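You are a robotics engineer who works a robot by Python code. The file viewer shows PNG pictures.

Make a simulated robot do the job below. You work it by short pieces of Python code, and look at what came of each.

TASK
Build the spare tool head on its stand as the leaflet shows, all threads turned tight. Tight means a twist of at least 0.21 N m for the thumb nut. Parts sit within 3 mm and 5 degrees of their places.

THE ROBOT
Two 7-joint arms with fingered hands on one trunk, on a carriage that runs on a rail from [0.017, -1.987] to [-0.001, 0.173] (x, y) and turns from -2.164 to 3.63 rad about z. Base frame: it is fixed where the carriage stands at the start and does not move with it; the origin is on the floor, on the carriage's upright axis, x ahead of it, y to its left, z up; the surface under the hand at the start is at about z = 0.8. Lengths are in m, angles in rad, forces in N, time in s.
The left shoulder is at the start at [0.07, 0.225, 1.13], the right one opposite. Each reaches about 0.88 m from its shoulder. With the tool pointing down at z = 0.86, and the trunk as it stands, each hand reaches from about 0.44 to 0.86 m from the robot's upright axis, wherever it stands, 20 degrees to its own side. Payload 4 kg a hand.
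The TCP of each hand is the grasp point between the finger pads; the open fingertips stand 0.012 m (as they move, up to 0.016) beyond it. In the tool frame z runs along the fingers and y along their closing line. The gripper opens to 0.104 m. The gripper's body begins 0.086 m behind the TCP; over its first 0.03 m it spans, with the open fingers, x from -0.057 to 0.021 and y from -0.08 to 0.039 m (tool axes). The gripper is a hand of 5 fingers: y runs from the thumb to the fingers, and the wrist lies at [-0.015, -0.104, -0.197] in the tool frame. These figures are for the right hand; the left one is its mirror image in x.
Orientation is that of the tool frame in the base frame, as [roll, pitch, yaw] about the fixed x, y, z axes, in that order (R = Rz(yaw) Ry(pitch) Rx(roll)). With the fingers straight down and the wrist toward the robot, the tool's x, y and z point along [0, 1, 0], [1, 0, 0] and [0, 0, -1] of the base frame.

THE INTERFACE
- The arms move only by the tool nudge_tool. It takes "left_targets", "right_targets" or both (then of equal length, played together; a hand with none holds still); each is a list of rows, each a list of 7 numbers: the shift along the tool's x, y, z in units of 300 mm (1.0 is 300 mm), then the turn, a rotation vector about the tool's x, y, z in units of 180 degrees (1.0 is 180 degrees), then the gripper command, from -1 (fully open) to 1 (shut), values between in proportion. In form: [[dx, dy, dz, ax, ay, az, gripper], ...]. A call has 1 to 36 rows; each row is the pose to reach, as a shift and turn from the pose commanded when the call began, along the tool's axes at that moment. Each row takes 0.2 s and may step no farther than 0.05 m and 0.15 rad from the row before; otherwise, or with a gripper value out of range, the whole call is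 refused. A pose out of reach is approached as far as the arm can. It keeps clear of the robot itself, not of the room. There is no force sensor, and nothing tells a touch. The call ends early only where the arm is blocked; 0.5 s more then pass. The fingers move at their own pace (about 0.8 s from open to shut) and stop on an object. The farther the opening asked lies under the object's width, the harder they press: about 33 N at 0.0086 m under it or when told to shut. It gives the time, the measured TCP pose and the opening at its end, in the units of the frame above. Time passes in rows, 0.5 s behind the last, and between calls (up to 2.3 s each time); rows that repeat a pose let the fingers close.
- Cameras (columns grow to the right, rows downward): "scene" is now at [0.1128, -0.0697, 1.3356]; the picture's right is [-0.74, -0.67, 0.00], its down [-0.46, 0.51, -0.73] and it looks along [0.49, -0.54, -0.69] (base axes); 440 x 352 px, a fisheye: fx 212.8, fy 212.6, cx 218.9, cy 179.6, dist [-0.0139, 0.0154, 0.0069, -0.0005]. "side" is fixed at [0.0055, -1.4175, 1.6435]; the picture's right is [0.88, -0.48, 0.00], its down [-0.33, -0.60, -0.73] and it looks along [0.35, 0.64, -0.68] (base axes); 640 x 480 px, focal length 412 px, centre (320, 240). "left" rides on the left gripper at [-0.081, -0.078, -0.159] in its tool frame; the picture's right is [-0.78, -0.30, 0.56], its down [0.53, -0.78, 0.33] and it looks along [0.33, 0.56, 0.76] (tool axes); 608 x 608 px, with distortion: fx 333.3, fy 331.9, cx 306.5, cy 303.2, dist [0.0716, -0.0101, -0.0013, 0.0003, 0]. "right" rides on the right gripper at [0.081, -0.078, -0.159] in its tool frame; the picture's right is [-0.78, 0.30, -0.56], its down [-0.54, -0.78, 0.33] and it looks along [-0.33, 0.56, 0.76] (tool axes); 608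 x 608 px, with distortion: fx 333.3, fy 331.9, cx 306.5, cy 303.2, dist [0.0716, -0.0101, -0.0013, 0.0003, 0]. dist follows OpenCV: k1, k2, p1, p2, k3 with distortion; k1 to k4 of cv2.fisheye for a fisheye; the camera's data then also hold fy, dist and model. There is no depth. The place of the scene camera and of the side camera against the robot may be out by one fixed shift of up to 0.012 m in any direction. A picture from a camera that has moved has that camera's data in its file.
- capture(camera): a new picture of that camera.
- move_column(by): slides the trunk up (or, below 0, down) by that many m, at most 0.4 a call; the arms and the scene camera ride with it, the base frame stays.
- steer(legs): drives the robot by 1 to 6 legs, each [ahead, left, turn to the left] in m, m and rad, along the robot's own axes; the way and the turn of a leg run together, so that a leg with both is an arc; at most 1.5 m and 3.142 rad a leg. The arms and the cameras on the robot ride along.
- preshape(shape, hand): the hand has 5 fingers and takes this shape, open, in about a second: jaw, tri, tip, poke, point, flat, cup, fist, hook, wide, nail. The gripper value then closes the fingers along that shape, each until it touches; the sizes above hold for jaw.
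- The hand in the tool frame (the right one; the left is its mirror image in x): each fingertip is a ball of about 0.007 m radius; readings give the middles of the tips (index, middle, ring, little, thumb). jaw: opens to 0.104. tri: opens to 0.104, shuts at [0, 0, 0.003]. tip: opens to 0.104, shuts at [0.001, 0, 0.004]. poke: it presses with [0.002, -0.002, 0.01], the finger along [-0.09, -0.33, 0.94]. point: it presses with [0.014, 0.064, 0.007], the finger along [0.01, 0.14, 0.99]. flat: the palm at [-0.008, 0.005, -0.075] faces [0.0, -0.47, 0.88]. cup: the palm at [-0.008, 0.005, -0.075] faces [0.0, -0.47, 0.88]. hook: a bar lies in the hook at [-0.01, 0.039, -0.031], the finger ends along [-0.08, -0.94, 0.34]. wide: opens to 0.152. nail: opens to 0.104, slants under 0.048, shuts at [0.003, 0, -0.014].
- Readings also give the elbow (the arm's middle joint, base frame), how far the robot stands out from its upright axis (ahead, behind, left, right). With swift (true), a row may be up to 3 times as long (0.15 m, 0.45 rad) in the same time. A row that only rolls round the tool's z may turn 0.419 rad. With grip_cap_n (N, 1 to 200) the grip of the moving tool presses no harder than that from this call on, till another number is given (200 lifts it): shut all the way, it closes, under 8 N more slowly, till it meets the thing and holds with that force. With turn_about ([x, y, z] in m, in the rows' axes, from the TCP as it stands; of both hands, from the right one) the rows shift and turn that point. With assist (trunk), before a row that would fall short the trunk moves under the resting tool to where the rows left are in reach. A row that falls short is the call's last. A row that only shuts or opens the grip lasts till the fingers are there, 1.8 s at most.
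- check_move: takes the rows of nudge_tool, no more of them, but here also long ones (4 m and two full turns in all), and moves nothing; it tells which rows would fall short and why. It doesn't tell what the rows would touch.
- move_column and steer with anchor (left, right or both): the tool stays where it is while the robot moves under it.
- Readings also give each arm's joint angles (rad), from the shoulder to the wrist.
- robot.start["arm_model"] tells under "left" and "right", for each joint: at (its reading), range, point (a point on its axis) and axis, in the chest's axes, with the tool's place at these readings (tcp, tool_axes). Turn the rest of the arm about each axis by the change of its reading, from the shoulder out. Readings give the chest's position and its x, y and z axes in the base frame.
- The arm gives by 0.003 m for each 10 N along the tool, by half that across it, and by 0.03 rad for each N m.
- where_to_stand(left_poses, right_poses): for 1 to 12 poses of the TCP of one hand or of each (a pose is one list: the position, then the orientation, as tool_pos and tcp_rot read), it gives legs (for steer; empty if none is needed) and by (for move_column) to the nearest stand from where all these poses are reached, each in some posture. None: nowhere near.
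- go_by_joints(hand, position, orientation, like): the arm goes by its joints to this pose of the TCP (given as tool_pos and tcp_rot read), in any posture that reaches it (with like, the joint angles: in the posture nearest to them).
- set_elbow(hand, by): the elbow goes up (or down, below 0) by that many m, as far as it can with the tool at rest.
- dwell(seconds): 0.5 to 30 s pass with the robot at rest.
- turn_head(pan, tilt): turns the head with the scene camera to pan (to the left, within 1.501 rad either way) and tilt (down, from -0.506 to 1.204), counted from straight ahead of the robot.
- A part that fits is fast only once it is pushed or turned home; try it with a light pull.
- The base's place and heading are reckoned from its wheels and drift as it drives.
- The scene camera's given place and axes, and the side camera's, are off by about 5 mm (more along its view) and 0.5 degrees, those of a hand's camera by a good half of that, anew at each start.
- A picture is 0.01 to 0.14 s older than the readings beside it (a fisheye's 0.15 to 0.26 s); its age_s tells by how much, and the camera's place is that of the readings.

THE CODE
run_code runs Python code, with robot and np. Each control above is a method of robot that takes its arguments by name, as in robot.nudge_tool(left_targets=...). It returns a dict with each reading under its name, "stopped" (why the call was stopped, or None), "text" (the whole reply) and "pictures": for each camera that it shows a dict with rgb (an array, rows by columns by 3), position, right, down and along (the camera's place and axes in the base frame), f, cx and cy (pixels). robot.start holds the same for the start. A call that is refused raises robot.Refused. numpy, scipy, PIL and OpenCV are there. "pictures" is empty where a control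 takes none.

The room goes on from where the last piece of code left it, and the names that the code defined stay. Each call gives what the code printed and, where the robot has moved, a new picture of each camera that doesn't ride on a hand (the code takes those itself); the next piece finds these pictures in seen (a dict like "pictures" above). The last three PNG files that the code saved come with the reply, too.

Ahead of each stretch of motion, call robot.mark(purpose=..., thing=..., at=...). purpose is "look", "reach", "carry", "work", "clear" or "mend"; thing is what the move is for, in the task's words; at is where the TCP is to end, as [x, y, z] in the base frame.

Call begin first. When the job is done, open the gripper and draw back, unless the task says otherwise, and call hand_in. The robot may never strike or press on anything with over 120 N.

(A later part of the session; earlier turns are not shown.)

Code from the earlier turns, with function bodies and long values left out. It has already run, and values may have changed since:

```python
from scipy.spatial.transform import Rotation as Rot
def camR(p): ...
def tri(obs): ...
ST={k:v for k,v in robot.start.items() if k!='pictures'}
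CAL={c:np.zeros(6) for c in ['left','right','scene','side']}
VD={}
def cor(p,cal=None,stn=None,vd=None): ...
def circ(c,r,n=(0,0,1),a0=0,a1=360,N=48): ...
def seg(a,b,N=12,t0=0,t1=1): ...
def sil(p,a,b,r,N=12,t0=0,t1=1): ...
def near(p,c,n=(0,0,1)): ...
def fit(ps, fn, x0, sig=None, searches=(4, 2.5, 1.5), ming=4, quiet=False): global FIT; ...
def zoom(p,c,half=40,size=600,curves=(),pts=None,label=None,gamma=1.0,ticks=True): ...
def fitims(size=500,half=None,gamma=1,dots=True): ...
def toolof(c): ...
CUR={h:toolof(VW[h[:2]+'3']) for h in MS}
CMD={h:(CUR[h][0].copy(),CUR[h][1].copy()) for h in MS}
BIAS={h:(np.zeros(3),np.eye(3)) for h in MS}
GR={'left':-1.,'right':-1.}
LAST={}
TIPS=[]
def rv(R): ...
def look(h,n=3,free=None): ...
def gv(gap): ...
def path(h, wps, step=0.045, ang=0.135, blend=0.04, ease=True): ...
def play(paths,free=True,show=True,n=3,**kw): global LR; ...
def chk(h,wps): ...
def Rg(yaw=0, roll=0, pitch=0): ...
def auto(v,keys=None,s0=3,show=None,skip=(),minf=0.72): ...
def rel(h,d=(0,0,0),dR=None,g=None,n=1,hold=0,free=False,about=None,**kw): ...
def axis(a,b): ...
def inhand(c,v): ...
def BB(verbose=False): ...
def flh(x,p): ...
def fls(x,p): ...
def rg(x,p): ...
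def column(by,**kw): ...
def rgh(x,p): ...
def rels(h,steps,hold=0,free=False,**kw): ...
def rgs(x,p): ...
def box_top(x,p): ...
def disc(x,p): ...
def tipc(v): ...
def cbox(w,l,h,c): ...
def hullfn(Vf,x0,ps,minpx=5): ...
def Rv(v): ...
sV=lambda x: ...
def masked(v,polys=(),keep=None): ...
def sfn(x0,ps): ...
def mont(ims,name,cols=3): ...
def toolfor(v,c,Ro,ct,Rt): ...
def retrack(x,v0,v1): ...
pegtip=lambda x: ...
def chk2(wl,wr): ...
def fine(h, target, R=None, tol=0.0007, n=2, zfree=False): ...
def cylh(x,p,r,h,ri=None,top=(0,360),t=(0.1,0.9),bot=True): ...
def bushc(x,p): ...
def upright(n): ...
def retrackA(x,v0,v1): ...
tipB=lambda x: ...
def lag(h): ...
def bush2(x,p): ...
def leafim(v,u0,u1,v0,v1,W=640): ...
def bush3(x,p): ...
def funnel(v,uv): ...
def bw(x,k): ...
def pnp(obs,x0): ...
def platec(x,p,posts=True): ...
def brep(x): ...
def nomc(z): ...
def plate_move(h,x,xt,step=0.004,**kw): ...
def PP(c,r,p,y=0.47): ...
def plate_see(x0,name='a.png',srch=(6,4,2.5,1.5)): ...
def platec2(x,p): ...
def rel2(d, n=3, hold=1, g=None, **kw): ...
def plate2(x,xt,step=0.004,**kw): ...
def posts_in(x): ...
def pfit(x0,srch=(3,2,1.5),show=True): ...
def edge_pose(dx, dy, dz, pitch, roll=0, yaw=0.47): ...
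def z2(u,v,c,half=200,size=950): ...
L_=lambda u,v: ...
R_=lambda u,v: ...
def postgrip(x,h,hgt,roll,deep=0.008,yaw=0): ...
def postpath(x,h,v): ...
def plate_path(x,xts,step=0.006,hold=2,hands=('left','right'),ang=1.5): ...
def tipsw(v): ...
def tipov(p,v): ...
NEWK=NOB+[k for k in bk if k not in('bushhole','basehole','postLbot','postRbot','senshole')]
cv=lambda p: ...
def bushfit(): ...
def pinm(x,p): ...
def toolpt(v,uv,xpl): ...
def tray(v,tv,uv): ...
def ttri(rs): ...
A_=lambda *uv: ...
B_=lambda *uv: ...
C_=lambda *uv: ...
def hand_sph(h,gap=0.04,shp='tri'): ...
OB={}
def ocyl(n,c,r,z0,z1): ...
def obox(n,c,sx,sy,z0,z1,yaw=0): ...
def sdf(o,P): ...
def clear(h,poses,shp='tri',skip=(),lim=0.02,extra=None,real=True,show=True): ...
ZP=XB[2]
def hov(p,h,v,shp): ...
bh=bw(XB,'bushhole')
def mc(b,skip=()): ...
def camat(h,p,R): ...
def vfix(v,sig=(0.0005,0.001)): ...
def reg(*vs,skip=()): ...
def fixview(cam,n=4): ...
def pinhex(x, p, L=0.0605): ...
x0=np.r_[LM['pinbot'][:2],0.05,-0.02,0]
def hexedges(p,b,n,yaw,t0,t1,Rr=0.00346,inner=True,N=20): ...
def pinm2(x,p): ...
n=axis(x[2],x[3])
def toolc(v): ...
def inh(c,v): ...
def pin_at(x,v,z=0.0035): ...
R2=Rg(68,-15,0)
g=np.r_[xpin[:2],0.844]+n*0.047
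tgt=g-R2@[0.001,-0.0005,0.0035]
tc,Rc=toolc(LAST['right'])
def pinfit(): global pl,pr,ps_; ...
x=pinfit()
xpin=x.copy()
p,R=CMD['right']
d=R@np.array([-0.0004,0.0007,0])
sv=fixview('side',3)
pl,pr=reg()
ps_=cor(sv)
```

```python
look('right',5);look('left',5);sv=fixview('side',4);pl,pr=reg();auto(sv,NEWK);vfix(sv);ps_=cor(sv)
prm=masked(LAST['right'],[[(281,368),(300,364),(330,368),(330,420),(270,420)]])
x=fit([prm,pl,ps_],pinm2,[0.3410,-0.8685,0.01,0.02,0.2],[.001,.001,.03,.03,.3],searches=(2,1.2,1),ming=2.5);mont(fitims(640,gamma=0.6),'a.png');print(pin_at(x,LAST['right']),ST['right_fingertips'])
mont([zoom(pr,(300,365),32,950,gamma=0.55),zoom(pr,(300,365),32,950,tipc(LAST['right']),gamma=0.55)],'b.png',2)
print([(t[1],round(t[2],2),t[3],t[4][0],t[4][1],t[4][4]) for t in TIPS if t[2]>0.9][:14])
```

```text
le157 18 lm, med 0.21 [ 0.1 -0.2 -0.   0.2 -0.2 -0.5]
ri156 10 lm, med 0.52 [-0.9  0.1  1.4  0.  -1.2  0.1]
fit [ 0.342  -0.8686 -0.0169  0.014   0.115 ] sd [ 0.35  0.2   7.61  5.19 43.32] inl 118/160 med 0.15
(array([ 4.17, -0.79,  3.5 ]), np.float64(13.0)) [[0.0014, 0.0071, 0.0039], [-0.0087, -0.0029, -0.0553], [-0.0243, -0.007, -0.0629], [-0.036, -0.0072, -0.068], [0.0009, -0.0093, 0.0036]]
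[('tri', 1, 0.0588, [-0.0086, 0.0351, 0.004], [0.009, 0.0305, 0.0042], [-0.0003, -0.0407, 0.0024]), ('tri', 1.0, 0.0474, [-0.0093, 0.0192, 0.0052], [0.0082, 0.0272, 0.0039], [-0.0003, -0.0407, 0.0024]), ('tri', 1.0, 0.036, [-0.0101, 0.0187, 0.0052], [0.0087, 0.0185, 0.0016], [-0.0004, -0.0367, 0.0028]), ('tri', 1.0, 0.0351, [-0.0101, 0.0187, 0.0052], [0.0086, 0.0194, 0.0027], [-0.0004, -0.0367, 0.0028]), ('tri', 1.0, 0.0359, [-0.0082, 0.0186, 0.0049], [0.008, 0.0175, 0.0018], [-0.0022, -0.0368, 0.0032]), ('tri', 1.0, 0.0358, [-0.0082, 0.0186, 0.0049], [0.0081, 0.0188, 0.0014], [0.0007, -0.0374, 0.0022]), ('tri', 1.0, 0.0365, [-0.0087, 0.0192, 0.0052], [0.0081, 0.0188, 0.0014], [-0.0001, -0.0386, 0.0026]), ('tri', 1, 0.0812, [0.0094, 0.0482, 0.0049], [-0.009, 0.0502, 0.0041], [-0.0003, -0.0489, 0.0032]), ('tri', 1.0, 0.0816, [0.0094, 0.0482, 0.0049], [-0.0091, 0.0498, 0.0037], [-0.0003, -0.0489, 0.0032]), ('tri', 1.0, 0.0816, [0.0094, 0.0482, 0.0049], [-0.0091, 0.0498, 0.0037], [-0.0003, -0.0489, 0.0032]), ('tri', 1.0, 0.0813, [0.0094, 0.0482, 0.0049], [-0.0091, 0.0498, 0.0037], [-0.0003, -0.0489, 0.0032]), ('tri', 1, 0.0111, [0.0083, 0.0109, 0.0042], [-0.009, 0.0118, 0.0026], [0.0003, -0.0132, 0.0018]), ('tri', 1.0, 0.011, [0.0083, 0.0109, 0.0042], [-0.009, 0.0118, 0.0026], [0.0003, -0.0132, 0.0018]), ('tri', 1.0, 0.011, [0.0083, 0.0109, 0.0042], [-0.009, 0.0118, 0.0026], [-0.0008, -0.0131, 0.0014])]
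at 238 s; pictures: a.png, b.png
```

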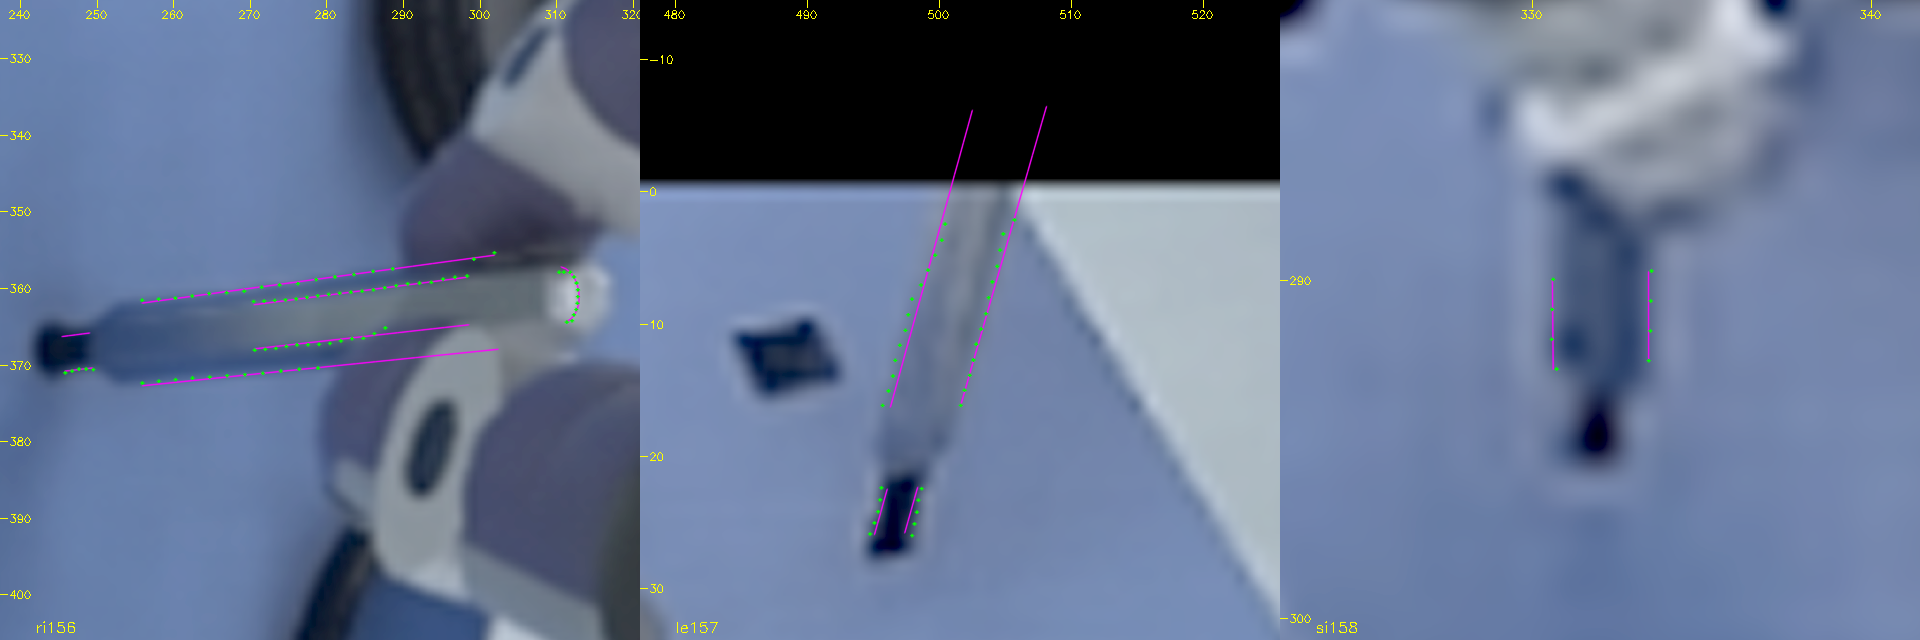

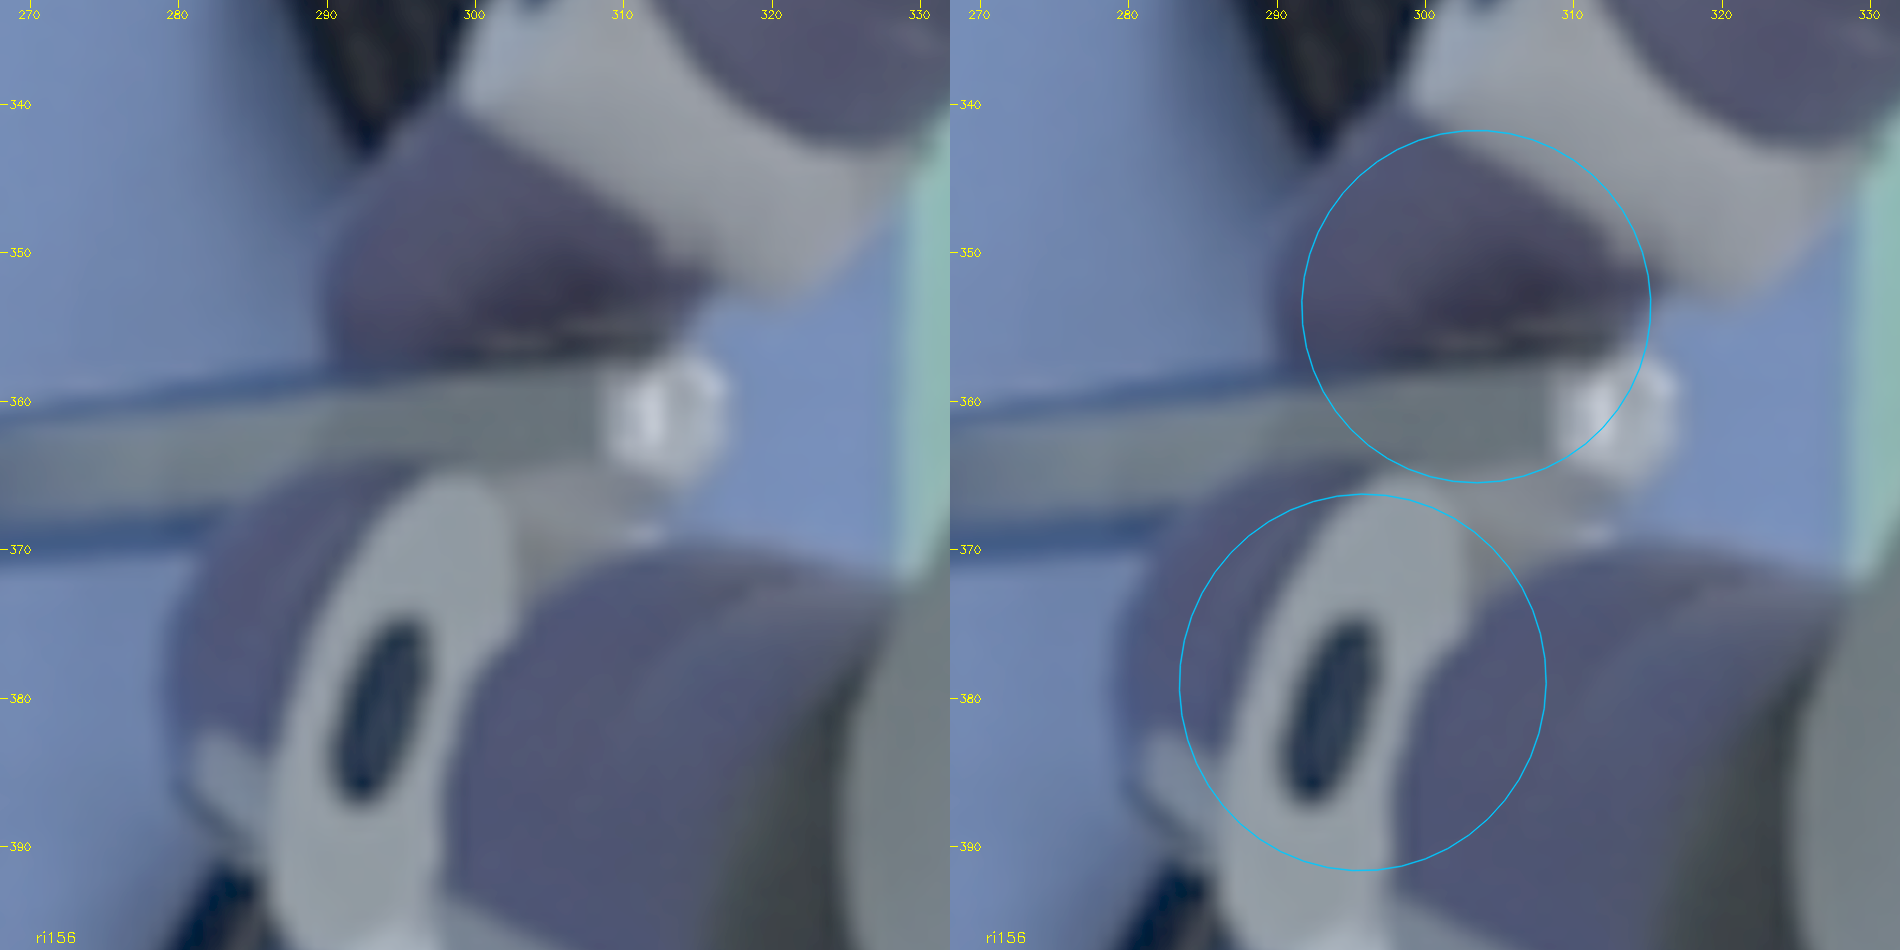

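```python
robot.mark(purpose='carry',thing='bit',at=[float(v) for v in CUR['right'][0]+[0,0,0.010]])
rel('right',(0,0,0.012),n=3)
print(ST['right_fingertips']);look('left');pl,pr=reg()
mont([zoom(pr,(280,365),55,900,tipc(LAST['right']),gamma=0.7),zoom(pl,(497,20),20,900,gamma=0.7)],'a.png',2)
```

```text
right ri159 t 239.3 p [ 0.3456 -0.8684  0.9076] rot [-14.76   0.18  68.12] meas-cmd [0.1 0.9 0.7] [-0.23  0.16  0.04] gap 0.0 chest z 1.3162
[[0.0006, 0.0066, 0.0045], [-0.0072, -0.0019, -0.0592], [-0.0251, -0.0046, -0.0663], [-0.0374, -0.0056, -0.07], [0.0005, -0.0094, 0.0032]]
le160 18 lm, med 0.24 [ 0.1 -0.2  0.   0.2 -0.2 -0.5]
ri159 14 lm, med 0.18 [ 0.4 -0.5 -0.6  0.6  0.7 -0.2]
at 242 s; pictures: scene, side, a.png
```

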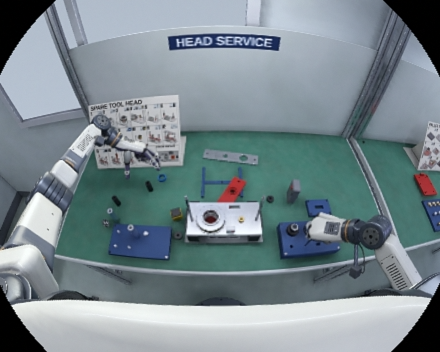

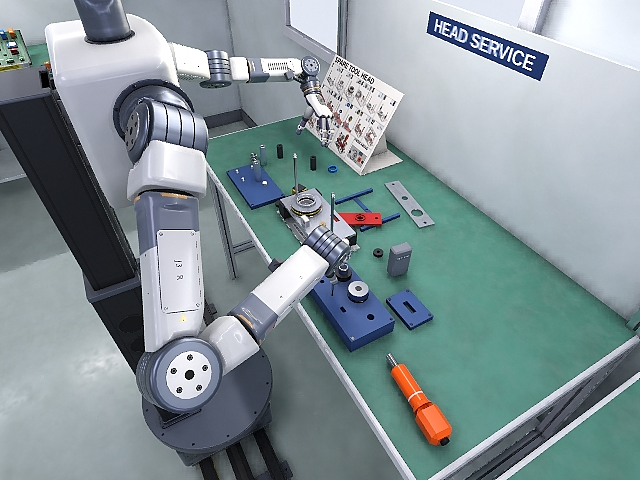

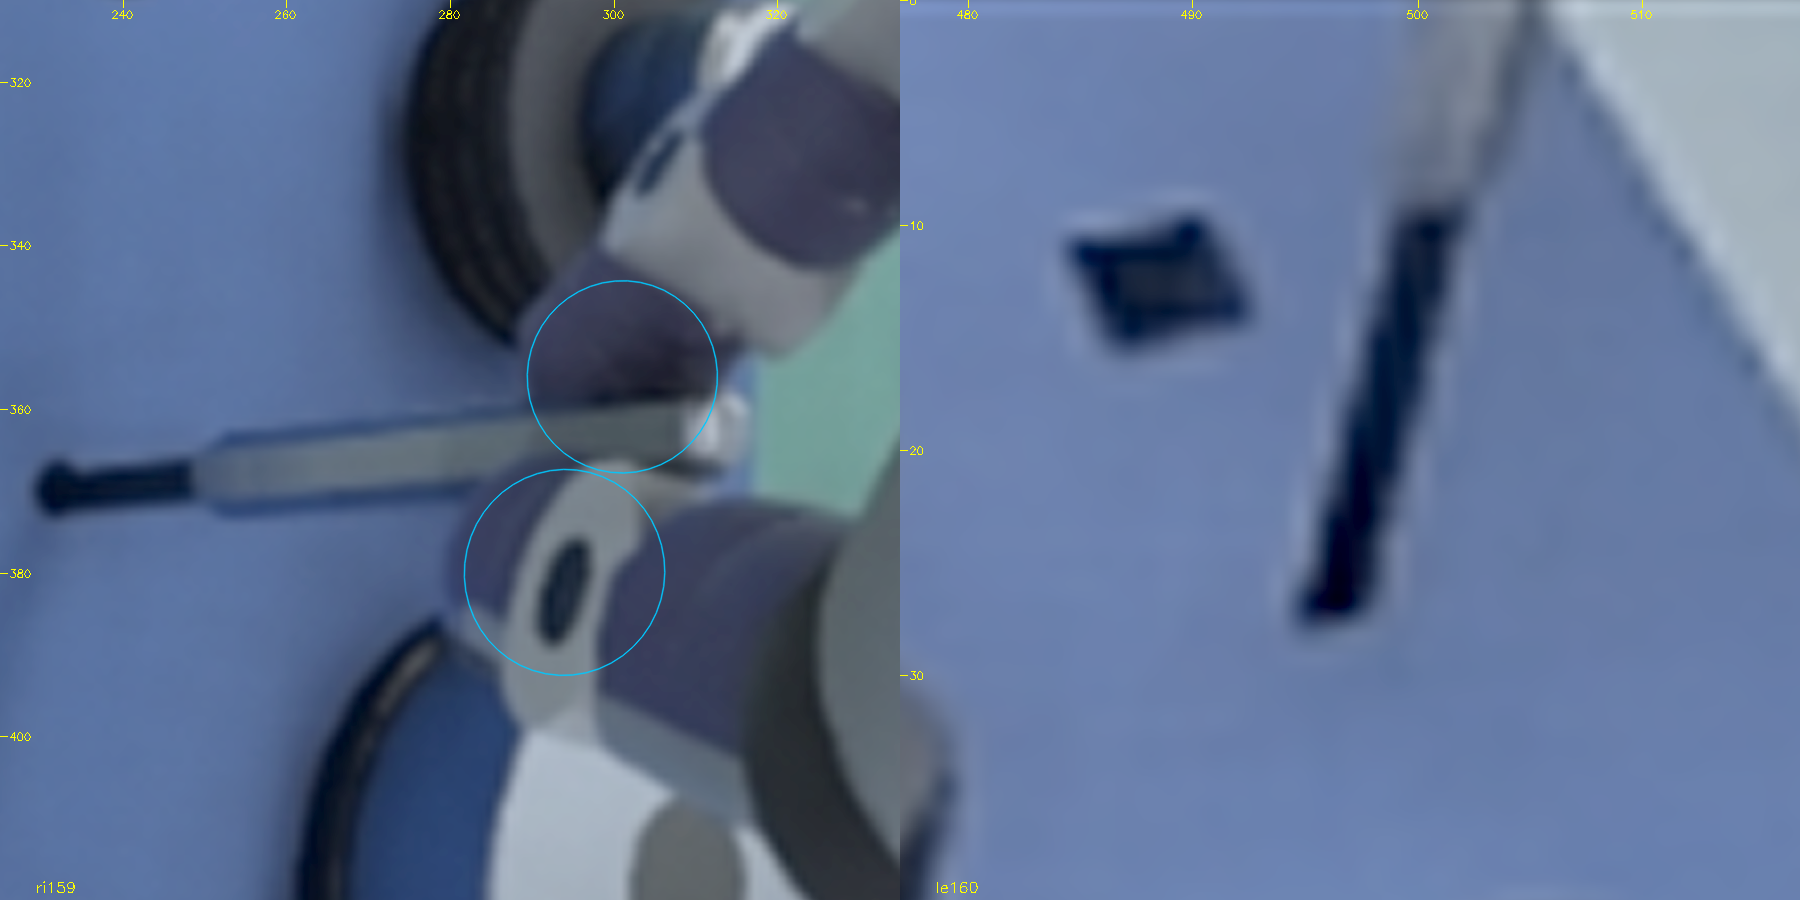

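```python
robot.mark(purpose='carry',thing='bit',at=[float(v) for v in CUR['right'][0]+[0,0,0.036]])
rel('right',(-0.0005,0,0.036),n=6)
print(ST['right_fingertips']);look('left');sv=fixview('side',3);pl,pr=reg();ps_=cor(sv)
mont([zoom(pr,(265,365),65,640,gamma=0.7),zoom(pl,(497,20),20,640,gamma=0.7),zoom(ps_,np.r_[x0[:2],0.89],22,640,gamma=0.6)],'a.png',3)
```

```text
right ri161 t 244.4 p [ 0.3437 -0.8688  0.9419] rot [-14.72   0.08  68.18] meas-cmd [-1.3  0.5 -1. ] [-0.12  0.16  0.1 ] gap 0.0 chest z 1.3162
[[0.0006, 0.0066, 0.0045], [-0.0072, -0.0019, -0.0592], [-0.0251, -0.0046, -0.0663], [-0.0374, -0.0056, -0.07], [0.0, -0.0099, 0.0031]]
le162 18 lm, med 0.22 [ 0.1 -0.3  0.   0.2 -0.2 -0.5]
ri161 15 lm, med 0.25 [ 0.7  0.5  0.  -0.8  0.4 -0.7]
at 249 s; pictures: scene, side, a.png
```

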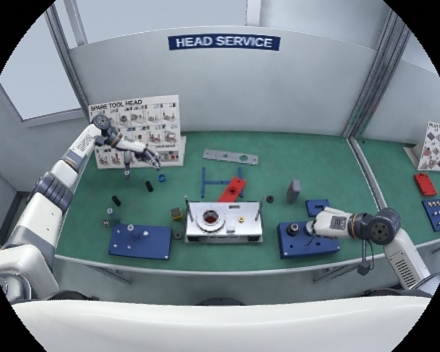

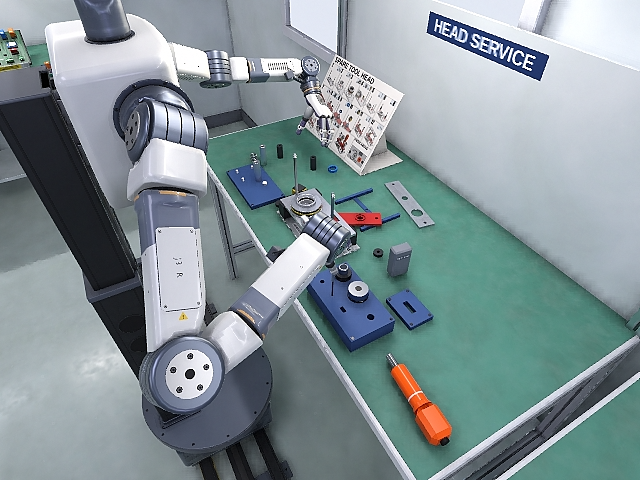

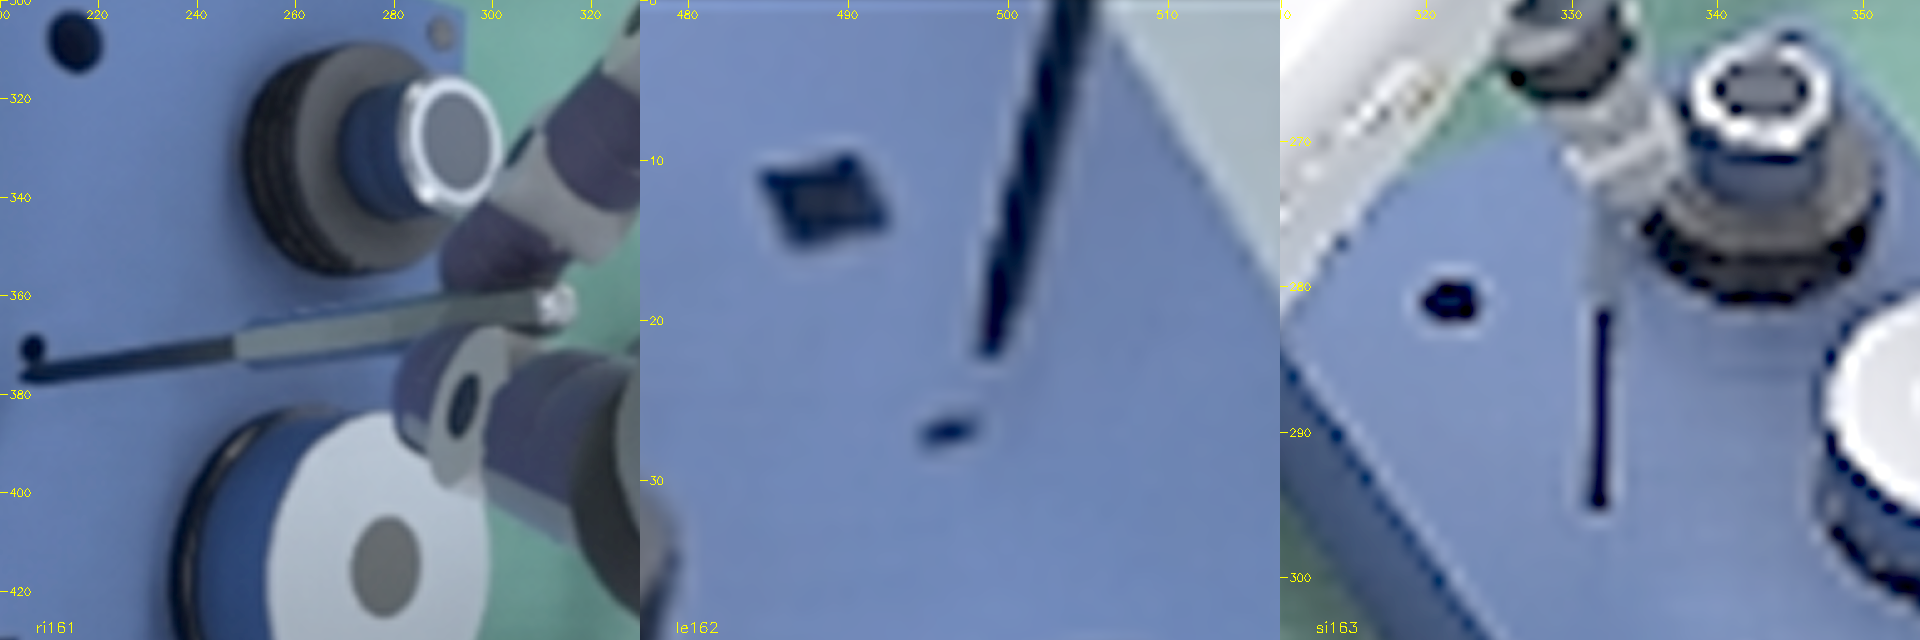

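```python
auto(sv,NEWK);vfix(sv);ps_=cor(sv)
def bitm(x,p,lo=0.006):
    # x: tip xyz, tilt a,b, yaw ; shank r 1.9 , 50 long, hex to 103
    b=x[:3];n=axis(x[3],x[4]);o=sil(p,b+n*lo,b+n*0.047,0.0019,24)
    o+=hexedges(p,b,n,np.degrees(x[5]),0.056,0.078,inner=False,N=14)
    w=np.cross(n,p['position']-b);w/=np.linalg.norm(w)
    return o+[seg(b-w*0.0006,b+w*0.0006,4,0,1)]
tip0=tri([(pr,np.array([204.5,376.])),(pl,np.array([498.7,22.5]))]);print(tip0)
x=fit([pr,pl,ps_],bitm,[*tip0[0],0.03,0.02,0.15],[.002,.002,.002,.05,.05,0],searches=(2.5,1.5,1),ming=2.5);mont(fitims(640,gamma=0.6),'a.png')
xbit=x.copy();BT=inh(x[:3],LAST['right']);BN=toolc(LAST['right'])[1].T@axis(x[3],x[4]);print(BT*1000,BN,(BT+BN*(0.0035-BT[2])/BN[2])*1000)
def align(R,n_tool,to=(0,0,1)):
    a=R@n_tool;c=np.cross(a,to);s=np.linalg.norm(c);return R if s<1e-9 else Rot.from_rotvec(c/s*np.arcsin(s)).as_matrix()@R
R3=align(Rg(60.5,-15,0),BN);print(rv(R3@Rg(60.5,-15,0).T))
btop=np.r_[bh[:2],ZP+0.0134];hv=btop+[0,0,0.006]-R3@BT
p0=CUR['right'][0]
wr=[(p0+[0,0.005,0.035],None,None,0.02),(np.array([0.362,-0.74,0.985]),None,None,0.035),(np.array([0.39,-0.665,0.985]),R3,None,0.03),(hv+[0,0,0.008],R3,None,0.02),(hv,R3,None,0.006)]
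BIAS['right']=(np.array([-0.001,0.0,0.0]),BIAS['right'][1])
vr=path('right',wr,blend=0.02);OB.pop('pin',None)
ex=np.array([[*(BT+BN*t),0.003] for t in np.linspace(0,0.1,21)])
clear('right',vr,'tip',real=False,extra=ex,lim=0.035);chk('right',[(q[0],q[1]) for q in vr]);print(len(vr),hv)
```

```text
(array([ 0.3386, -0.8727,  0.8469]), [[-0.2, -0.1], [-0.1, -0.1]])
fit [ 0.3384 -0.873   0.8468  0.0464  0.0369  0.15  ] sd [ 0.24  0.18  0.38 10.09  4.16  0.  ] inl 168/240 med 0.14
[28.4578 -5.4678 91.3747] [-0.283   0.0494 -0.9578] [ 2.4955 -0.9371  3.5   ]
[ 1.7459 -2.6634 -0.    ]
right clear: {'bush': (np.float64(2.9), 'held', 12), 'rack': (np.float64(9.6), 'held', 0), 'base': (np.float64(16.4), 'held', 12), 'postR': (np.float64(20.8), 'little', 6), 'sensor': (np.float64(27.2), 'held', 9), 'lens': (np.float64(32.5), 'held', 3), 'adaptor': (np.float64(33.2), 'held', 0)}
every row is in reach
13 [ 0.4359 -0.6527  0.973 ]
at 251 s; pictures: scene, side, a.png
```

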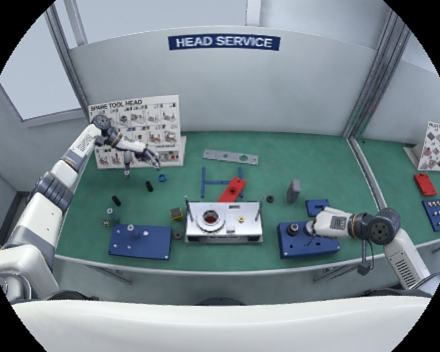

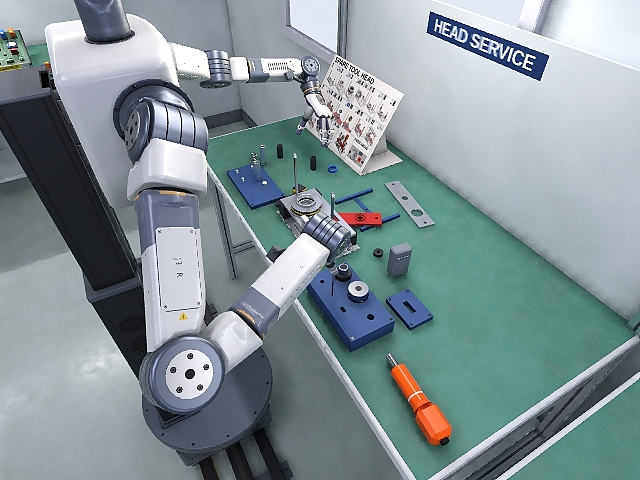

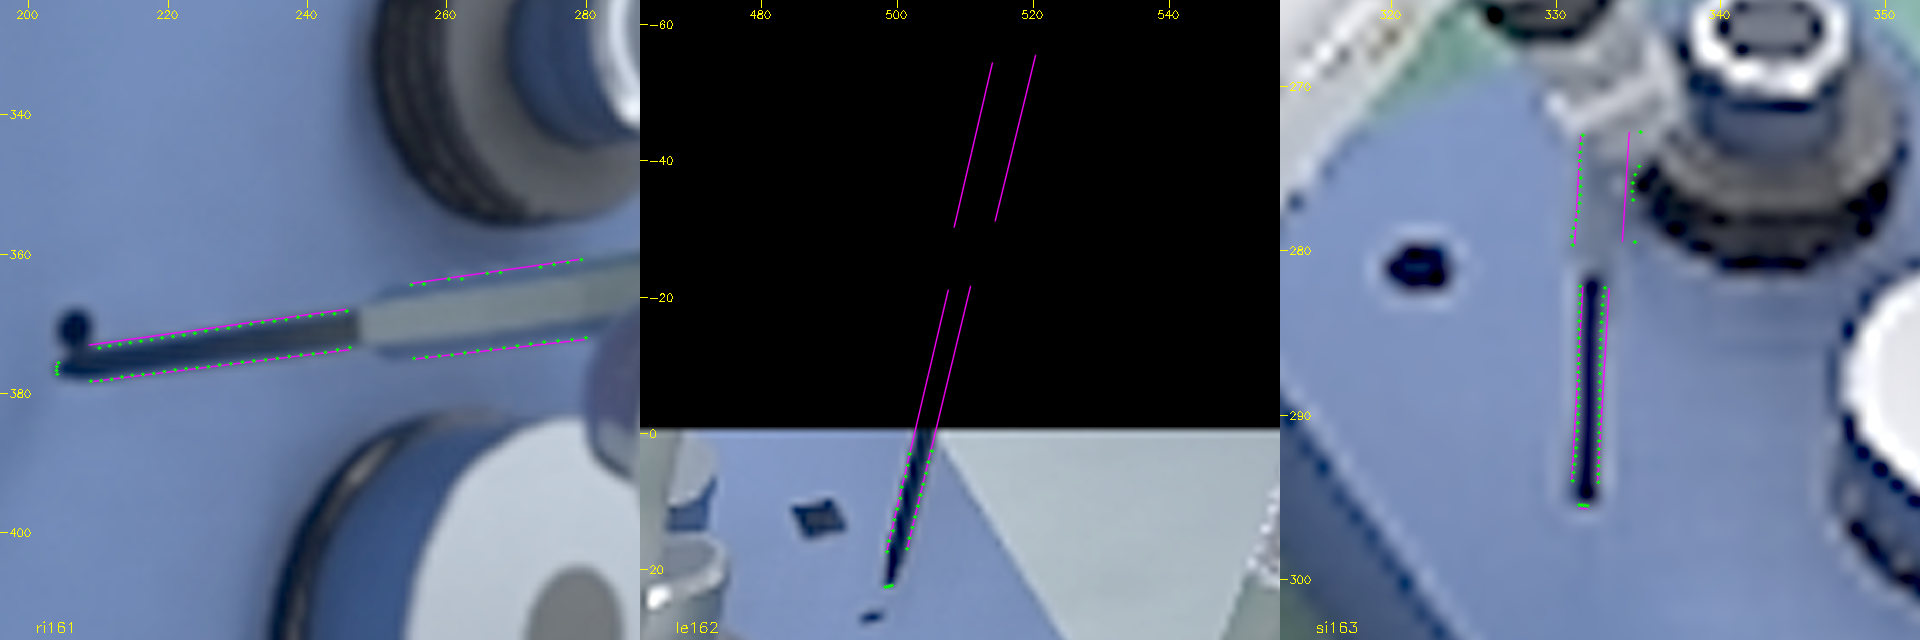

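```python
robot.mark(purpose='carry',thing='bit',at=[float(v) for v in hv])
play({'right':vr+[vr[-1]]},free=True)
def bitfit(show=True,z=None):
    global pl,pr
    look('left');pl,pr=reg();tc,Rc=toolc(LAST['right']);n=Rc@BN
    x=fit([pr,pl],bitm,[*(tc+Rc@BT),n[0]/n[2],n[1]/n[2],0.0],[.002,.002,.002 if z is None else 0,.03,.03,0],searches=(3,1.5,1),ming=2.5);ims=fitims(640,gamma=0.8)
    xb=fit([pr,pl],lambda x,p:bush3(np.r_[x,0,0,0.0089,0.0132],p),btop,[.002,.002,.0005],searches=(2,1.5));ims+=fitims(640,half=22)
    print('tip - funnel',(x[:3]-xb)*1000,'tilt',np.degrees(x[3:5]),ST['right_fingertips'][0],ST['right_fingertips'][4]);mont(ims,'a.png',2);return x,xb
x,xb=bitfit()
```

```text
right ri164 t 254.7 p [ 0.4383 -0.6524  0.9717] rot [-16.68  -3.13  60.77] meas-cmd [ 1.4  0.3 -1.3] [-0.   -0.13 -0.21] gap 0.0 chest z 1.3157
le165 18 lm, med 0.24 [ 0.1 -0.2  0.   0.2 -0.2 -0.5]
ri164 9 lm, med 0.14 [-0.8 -0.2 -0.9  0.1 -1.1 -0. ]
fit [ 0.4355 -0.6532  0.8751 -0.0085  0.0134  0.    ] sd [0.22 0.2  0.33 4.37 3.93 0.  ] inl 137/160 med 0.25
fit [ 0.4346 -0.6528  0.8716] sd [0.12 0.1  0.18] inl 116/128 med 0.25
tip - funnel [ 0.9097 -0.371   3.5148] tilt [-0.4867  0.7673] [0.0006, 0.0066, 0.0045] [0.0, -0.0099, 0.0031]
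at 258 s; pictures: scene, side, a.png
```

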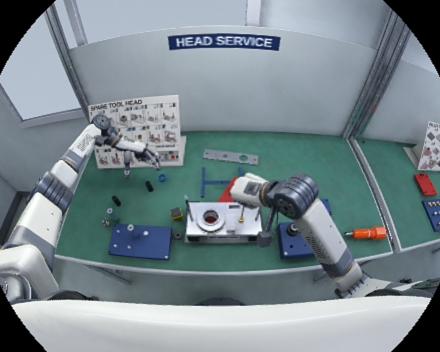

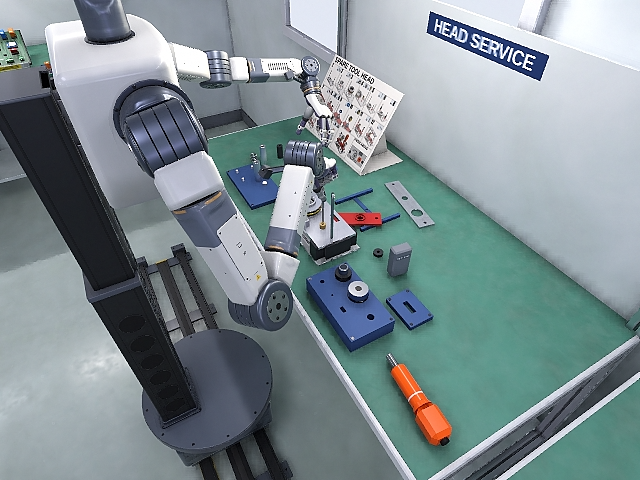

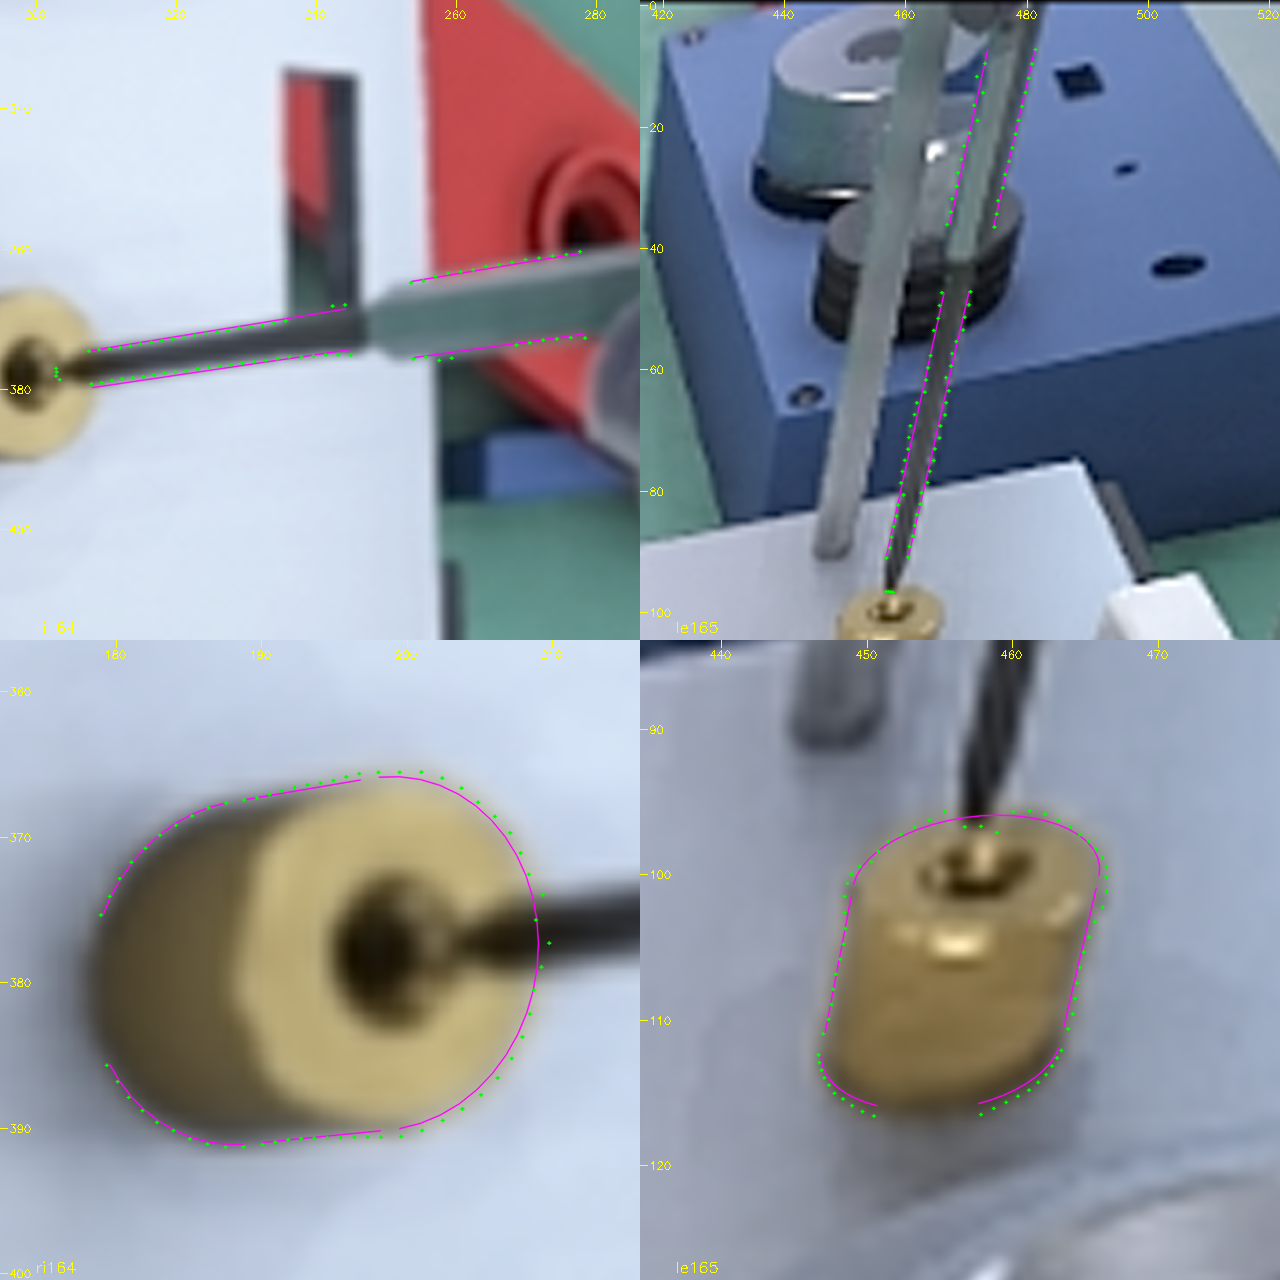

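```python
robot.mark(purpose='carry',thing='bit',at=[0.4375,-0.653,0.918])
z0=CUR['right'][0][2]
rels('right',[((-0.0004,0,-0.009),3),((0,-0.0006,-0.024),4)])
x,xb=bitfit(z=1)
tc,Rc=toolc(LAST['right']);print(lag('right'),z0-CUR['right'][0][2])
mont([zoom(pr,(270,370),65,900,gamma=0.8),zoom(pl,(465,65),55,900,gamma=0.8)],'a.png',2)
```

```text
right ri166 t 259.9 p [ 0.4379 -0.6521  0.94  ] rot [-16.62  -3.17  60.72] meas-cmd [ 1.4  1.2 -0.1] [ 0.06 -0.09 -0.26] gap 0.0 chest z 1.3157
le167 17 lm, med 0.22 [ 0.1 -0.2  0.   0.2 -0.1 -0.5]
ri166 8 lm, med 0.21 [-0.3  0.1 -0.7  0.3 -0.4 -1.1]
fit [ 0.435  -0.6526  0.8443 -0.0016  0.0047  0.    ] sd [0.24 0.24 0.   5.16 4.19 0.  ] inl 111/160 med 0.19
fit [ 0.4346 -0.6527  0.8716] sd [0.12 0.09 0.16] inl 116/128 med 0.23
tip - funnel [  0.4554   0.1195 -27.3468] tilt [-0.0905  0.2666] [0.001, 0.0049, 0.004] [0.0012, -0.0102, 0.0026]
[ 1.3855  1.205  -0.0668] 0.03178437618403962
at 263 s; pictures: scene, side, a.png
```

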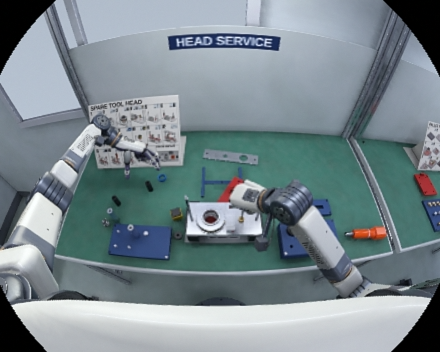

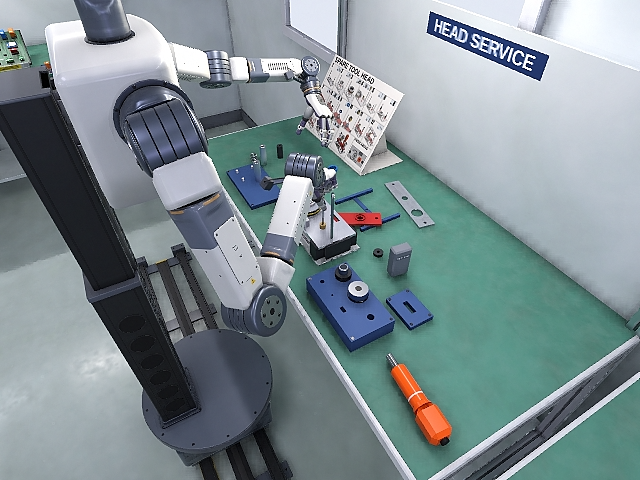

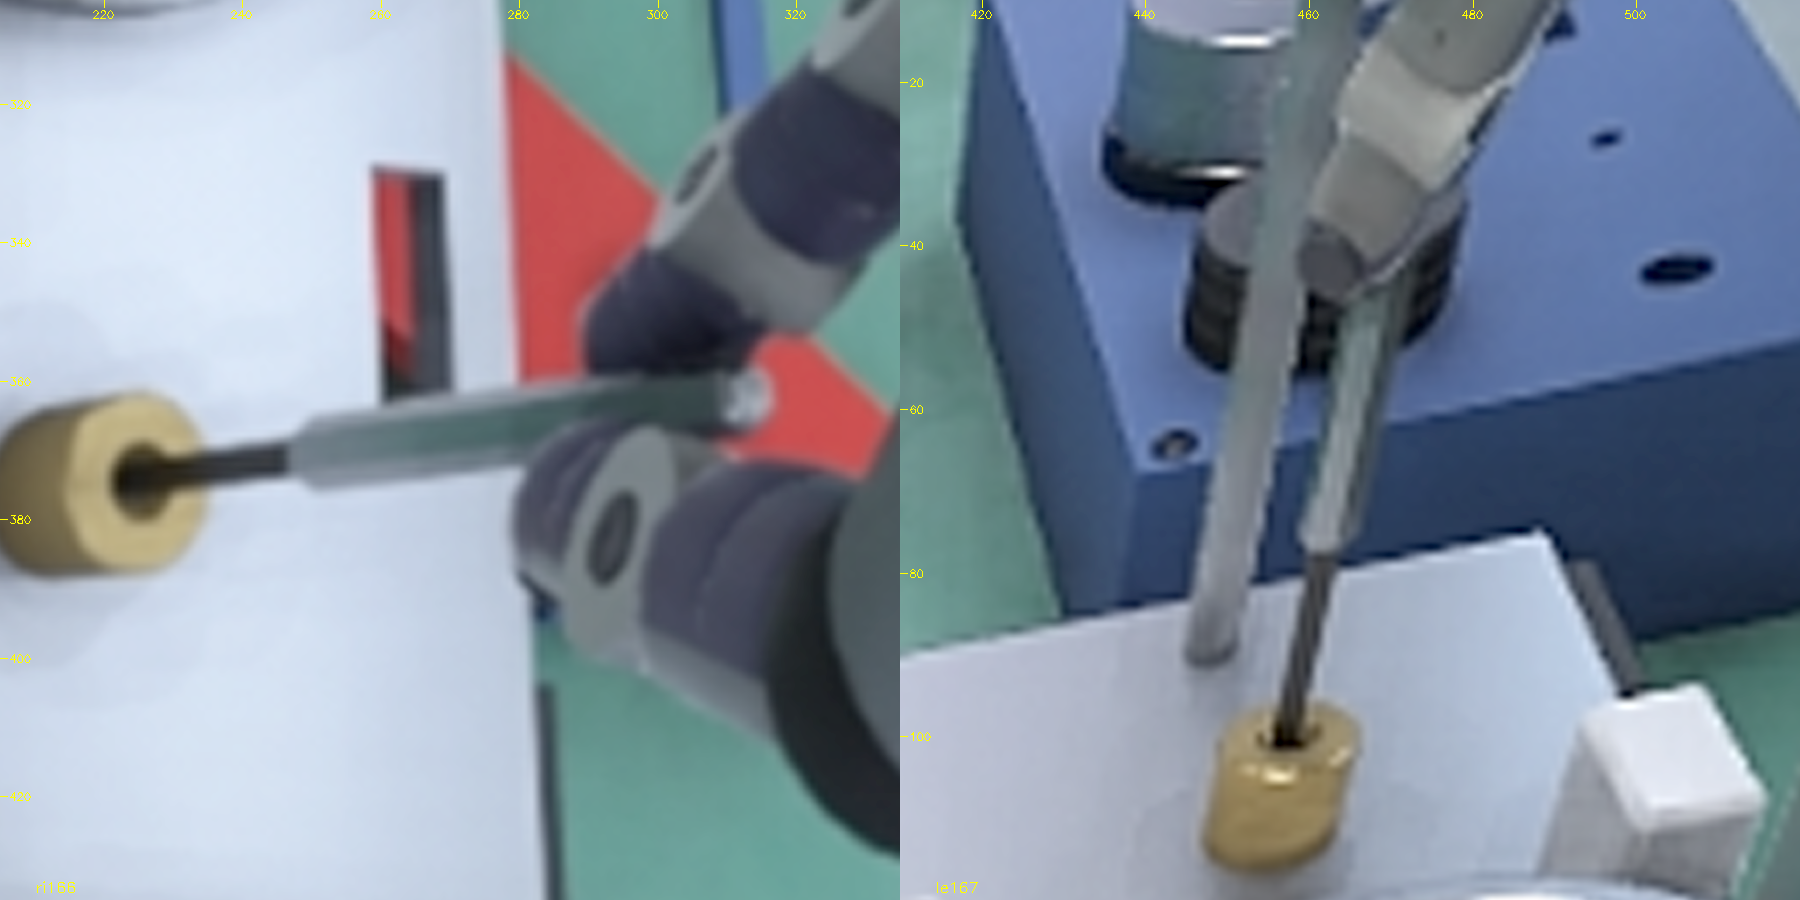

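```python
robot.mark(purpose='carry',thing='bit',at=[0.4375,-0.653,0.914])
z0=CUR['right'][0][2]
rels('right',[((-0.0002,-0.0002,-0.019),3),((0,0,-0.008),3)])
look('left');pl,pr=reg();print(lag('right'),z0-CUR['right'][0][2],ST['right_fingertips'])
mont([zoom(pr,(280,370),55,900,gamma=0.8),zoom(pl,(465,80),40,900,gamma=0.8)],'a.png',2)
```

```text
right ri168 t 265.2 p [ 0.437  -0.6538  0.9148] rot [-16.71  -3.19  60.71] meas-cmd [ 0.7 -0.3  1.7] [ 0.03 -0.18 -0.28] gap 0.0 chest z 1.3157
le169 17 lm, med 0.19 [ 0.  -0.2  0.   0.1 -0.2 -0.5]
ri168 6 lm, med 0.16 [-0.4 -0.6  0.2  0.9 -0.7 -0.8]
[ 0.6825 -0.298   1.7387] 0.025194532606355846 [[0.0016, 0.0062, 0.0036], [-0.0072, -0.0019, -0.0592], [-0.0251, -0.0046, -0.0663], [-0.0374, -0.0056, -0.07], [0.0008, -0.0097, 0.0041]]
at 268 s; pictures: scene, side, a.png
```

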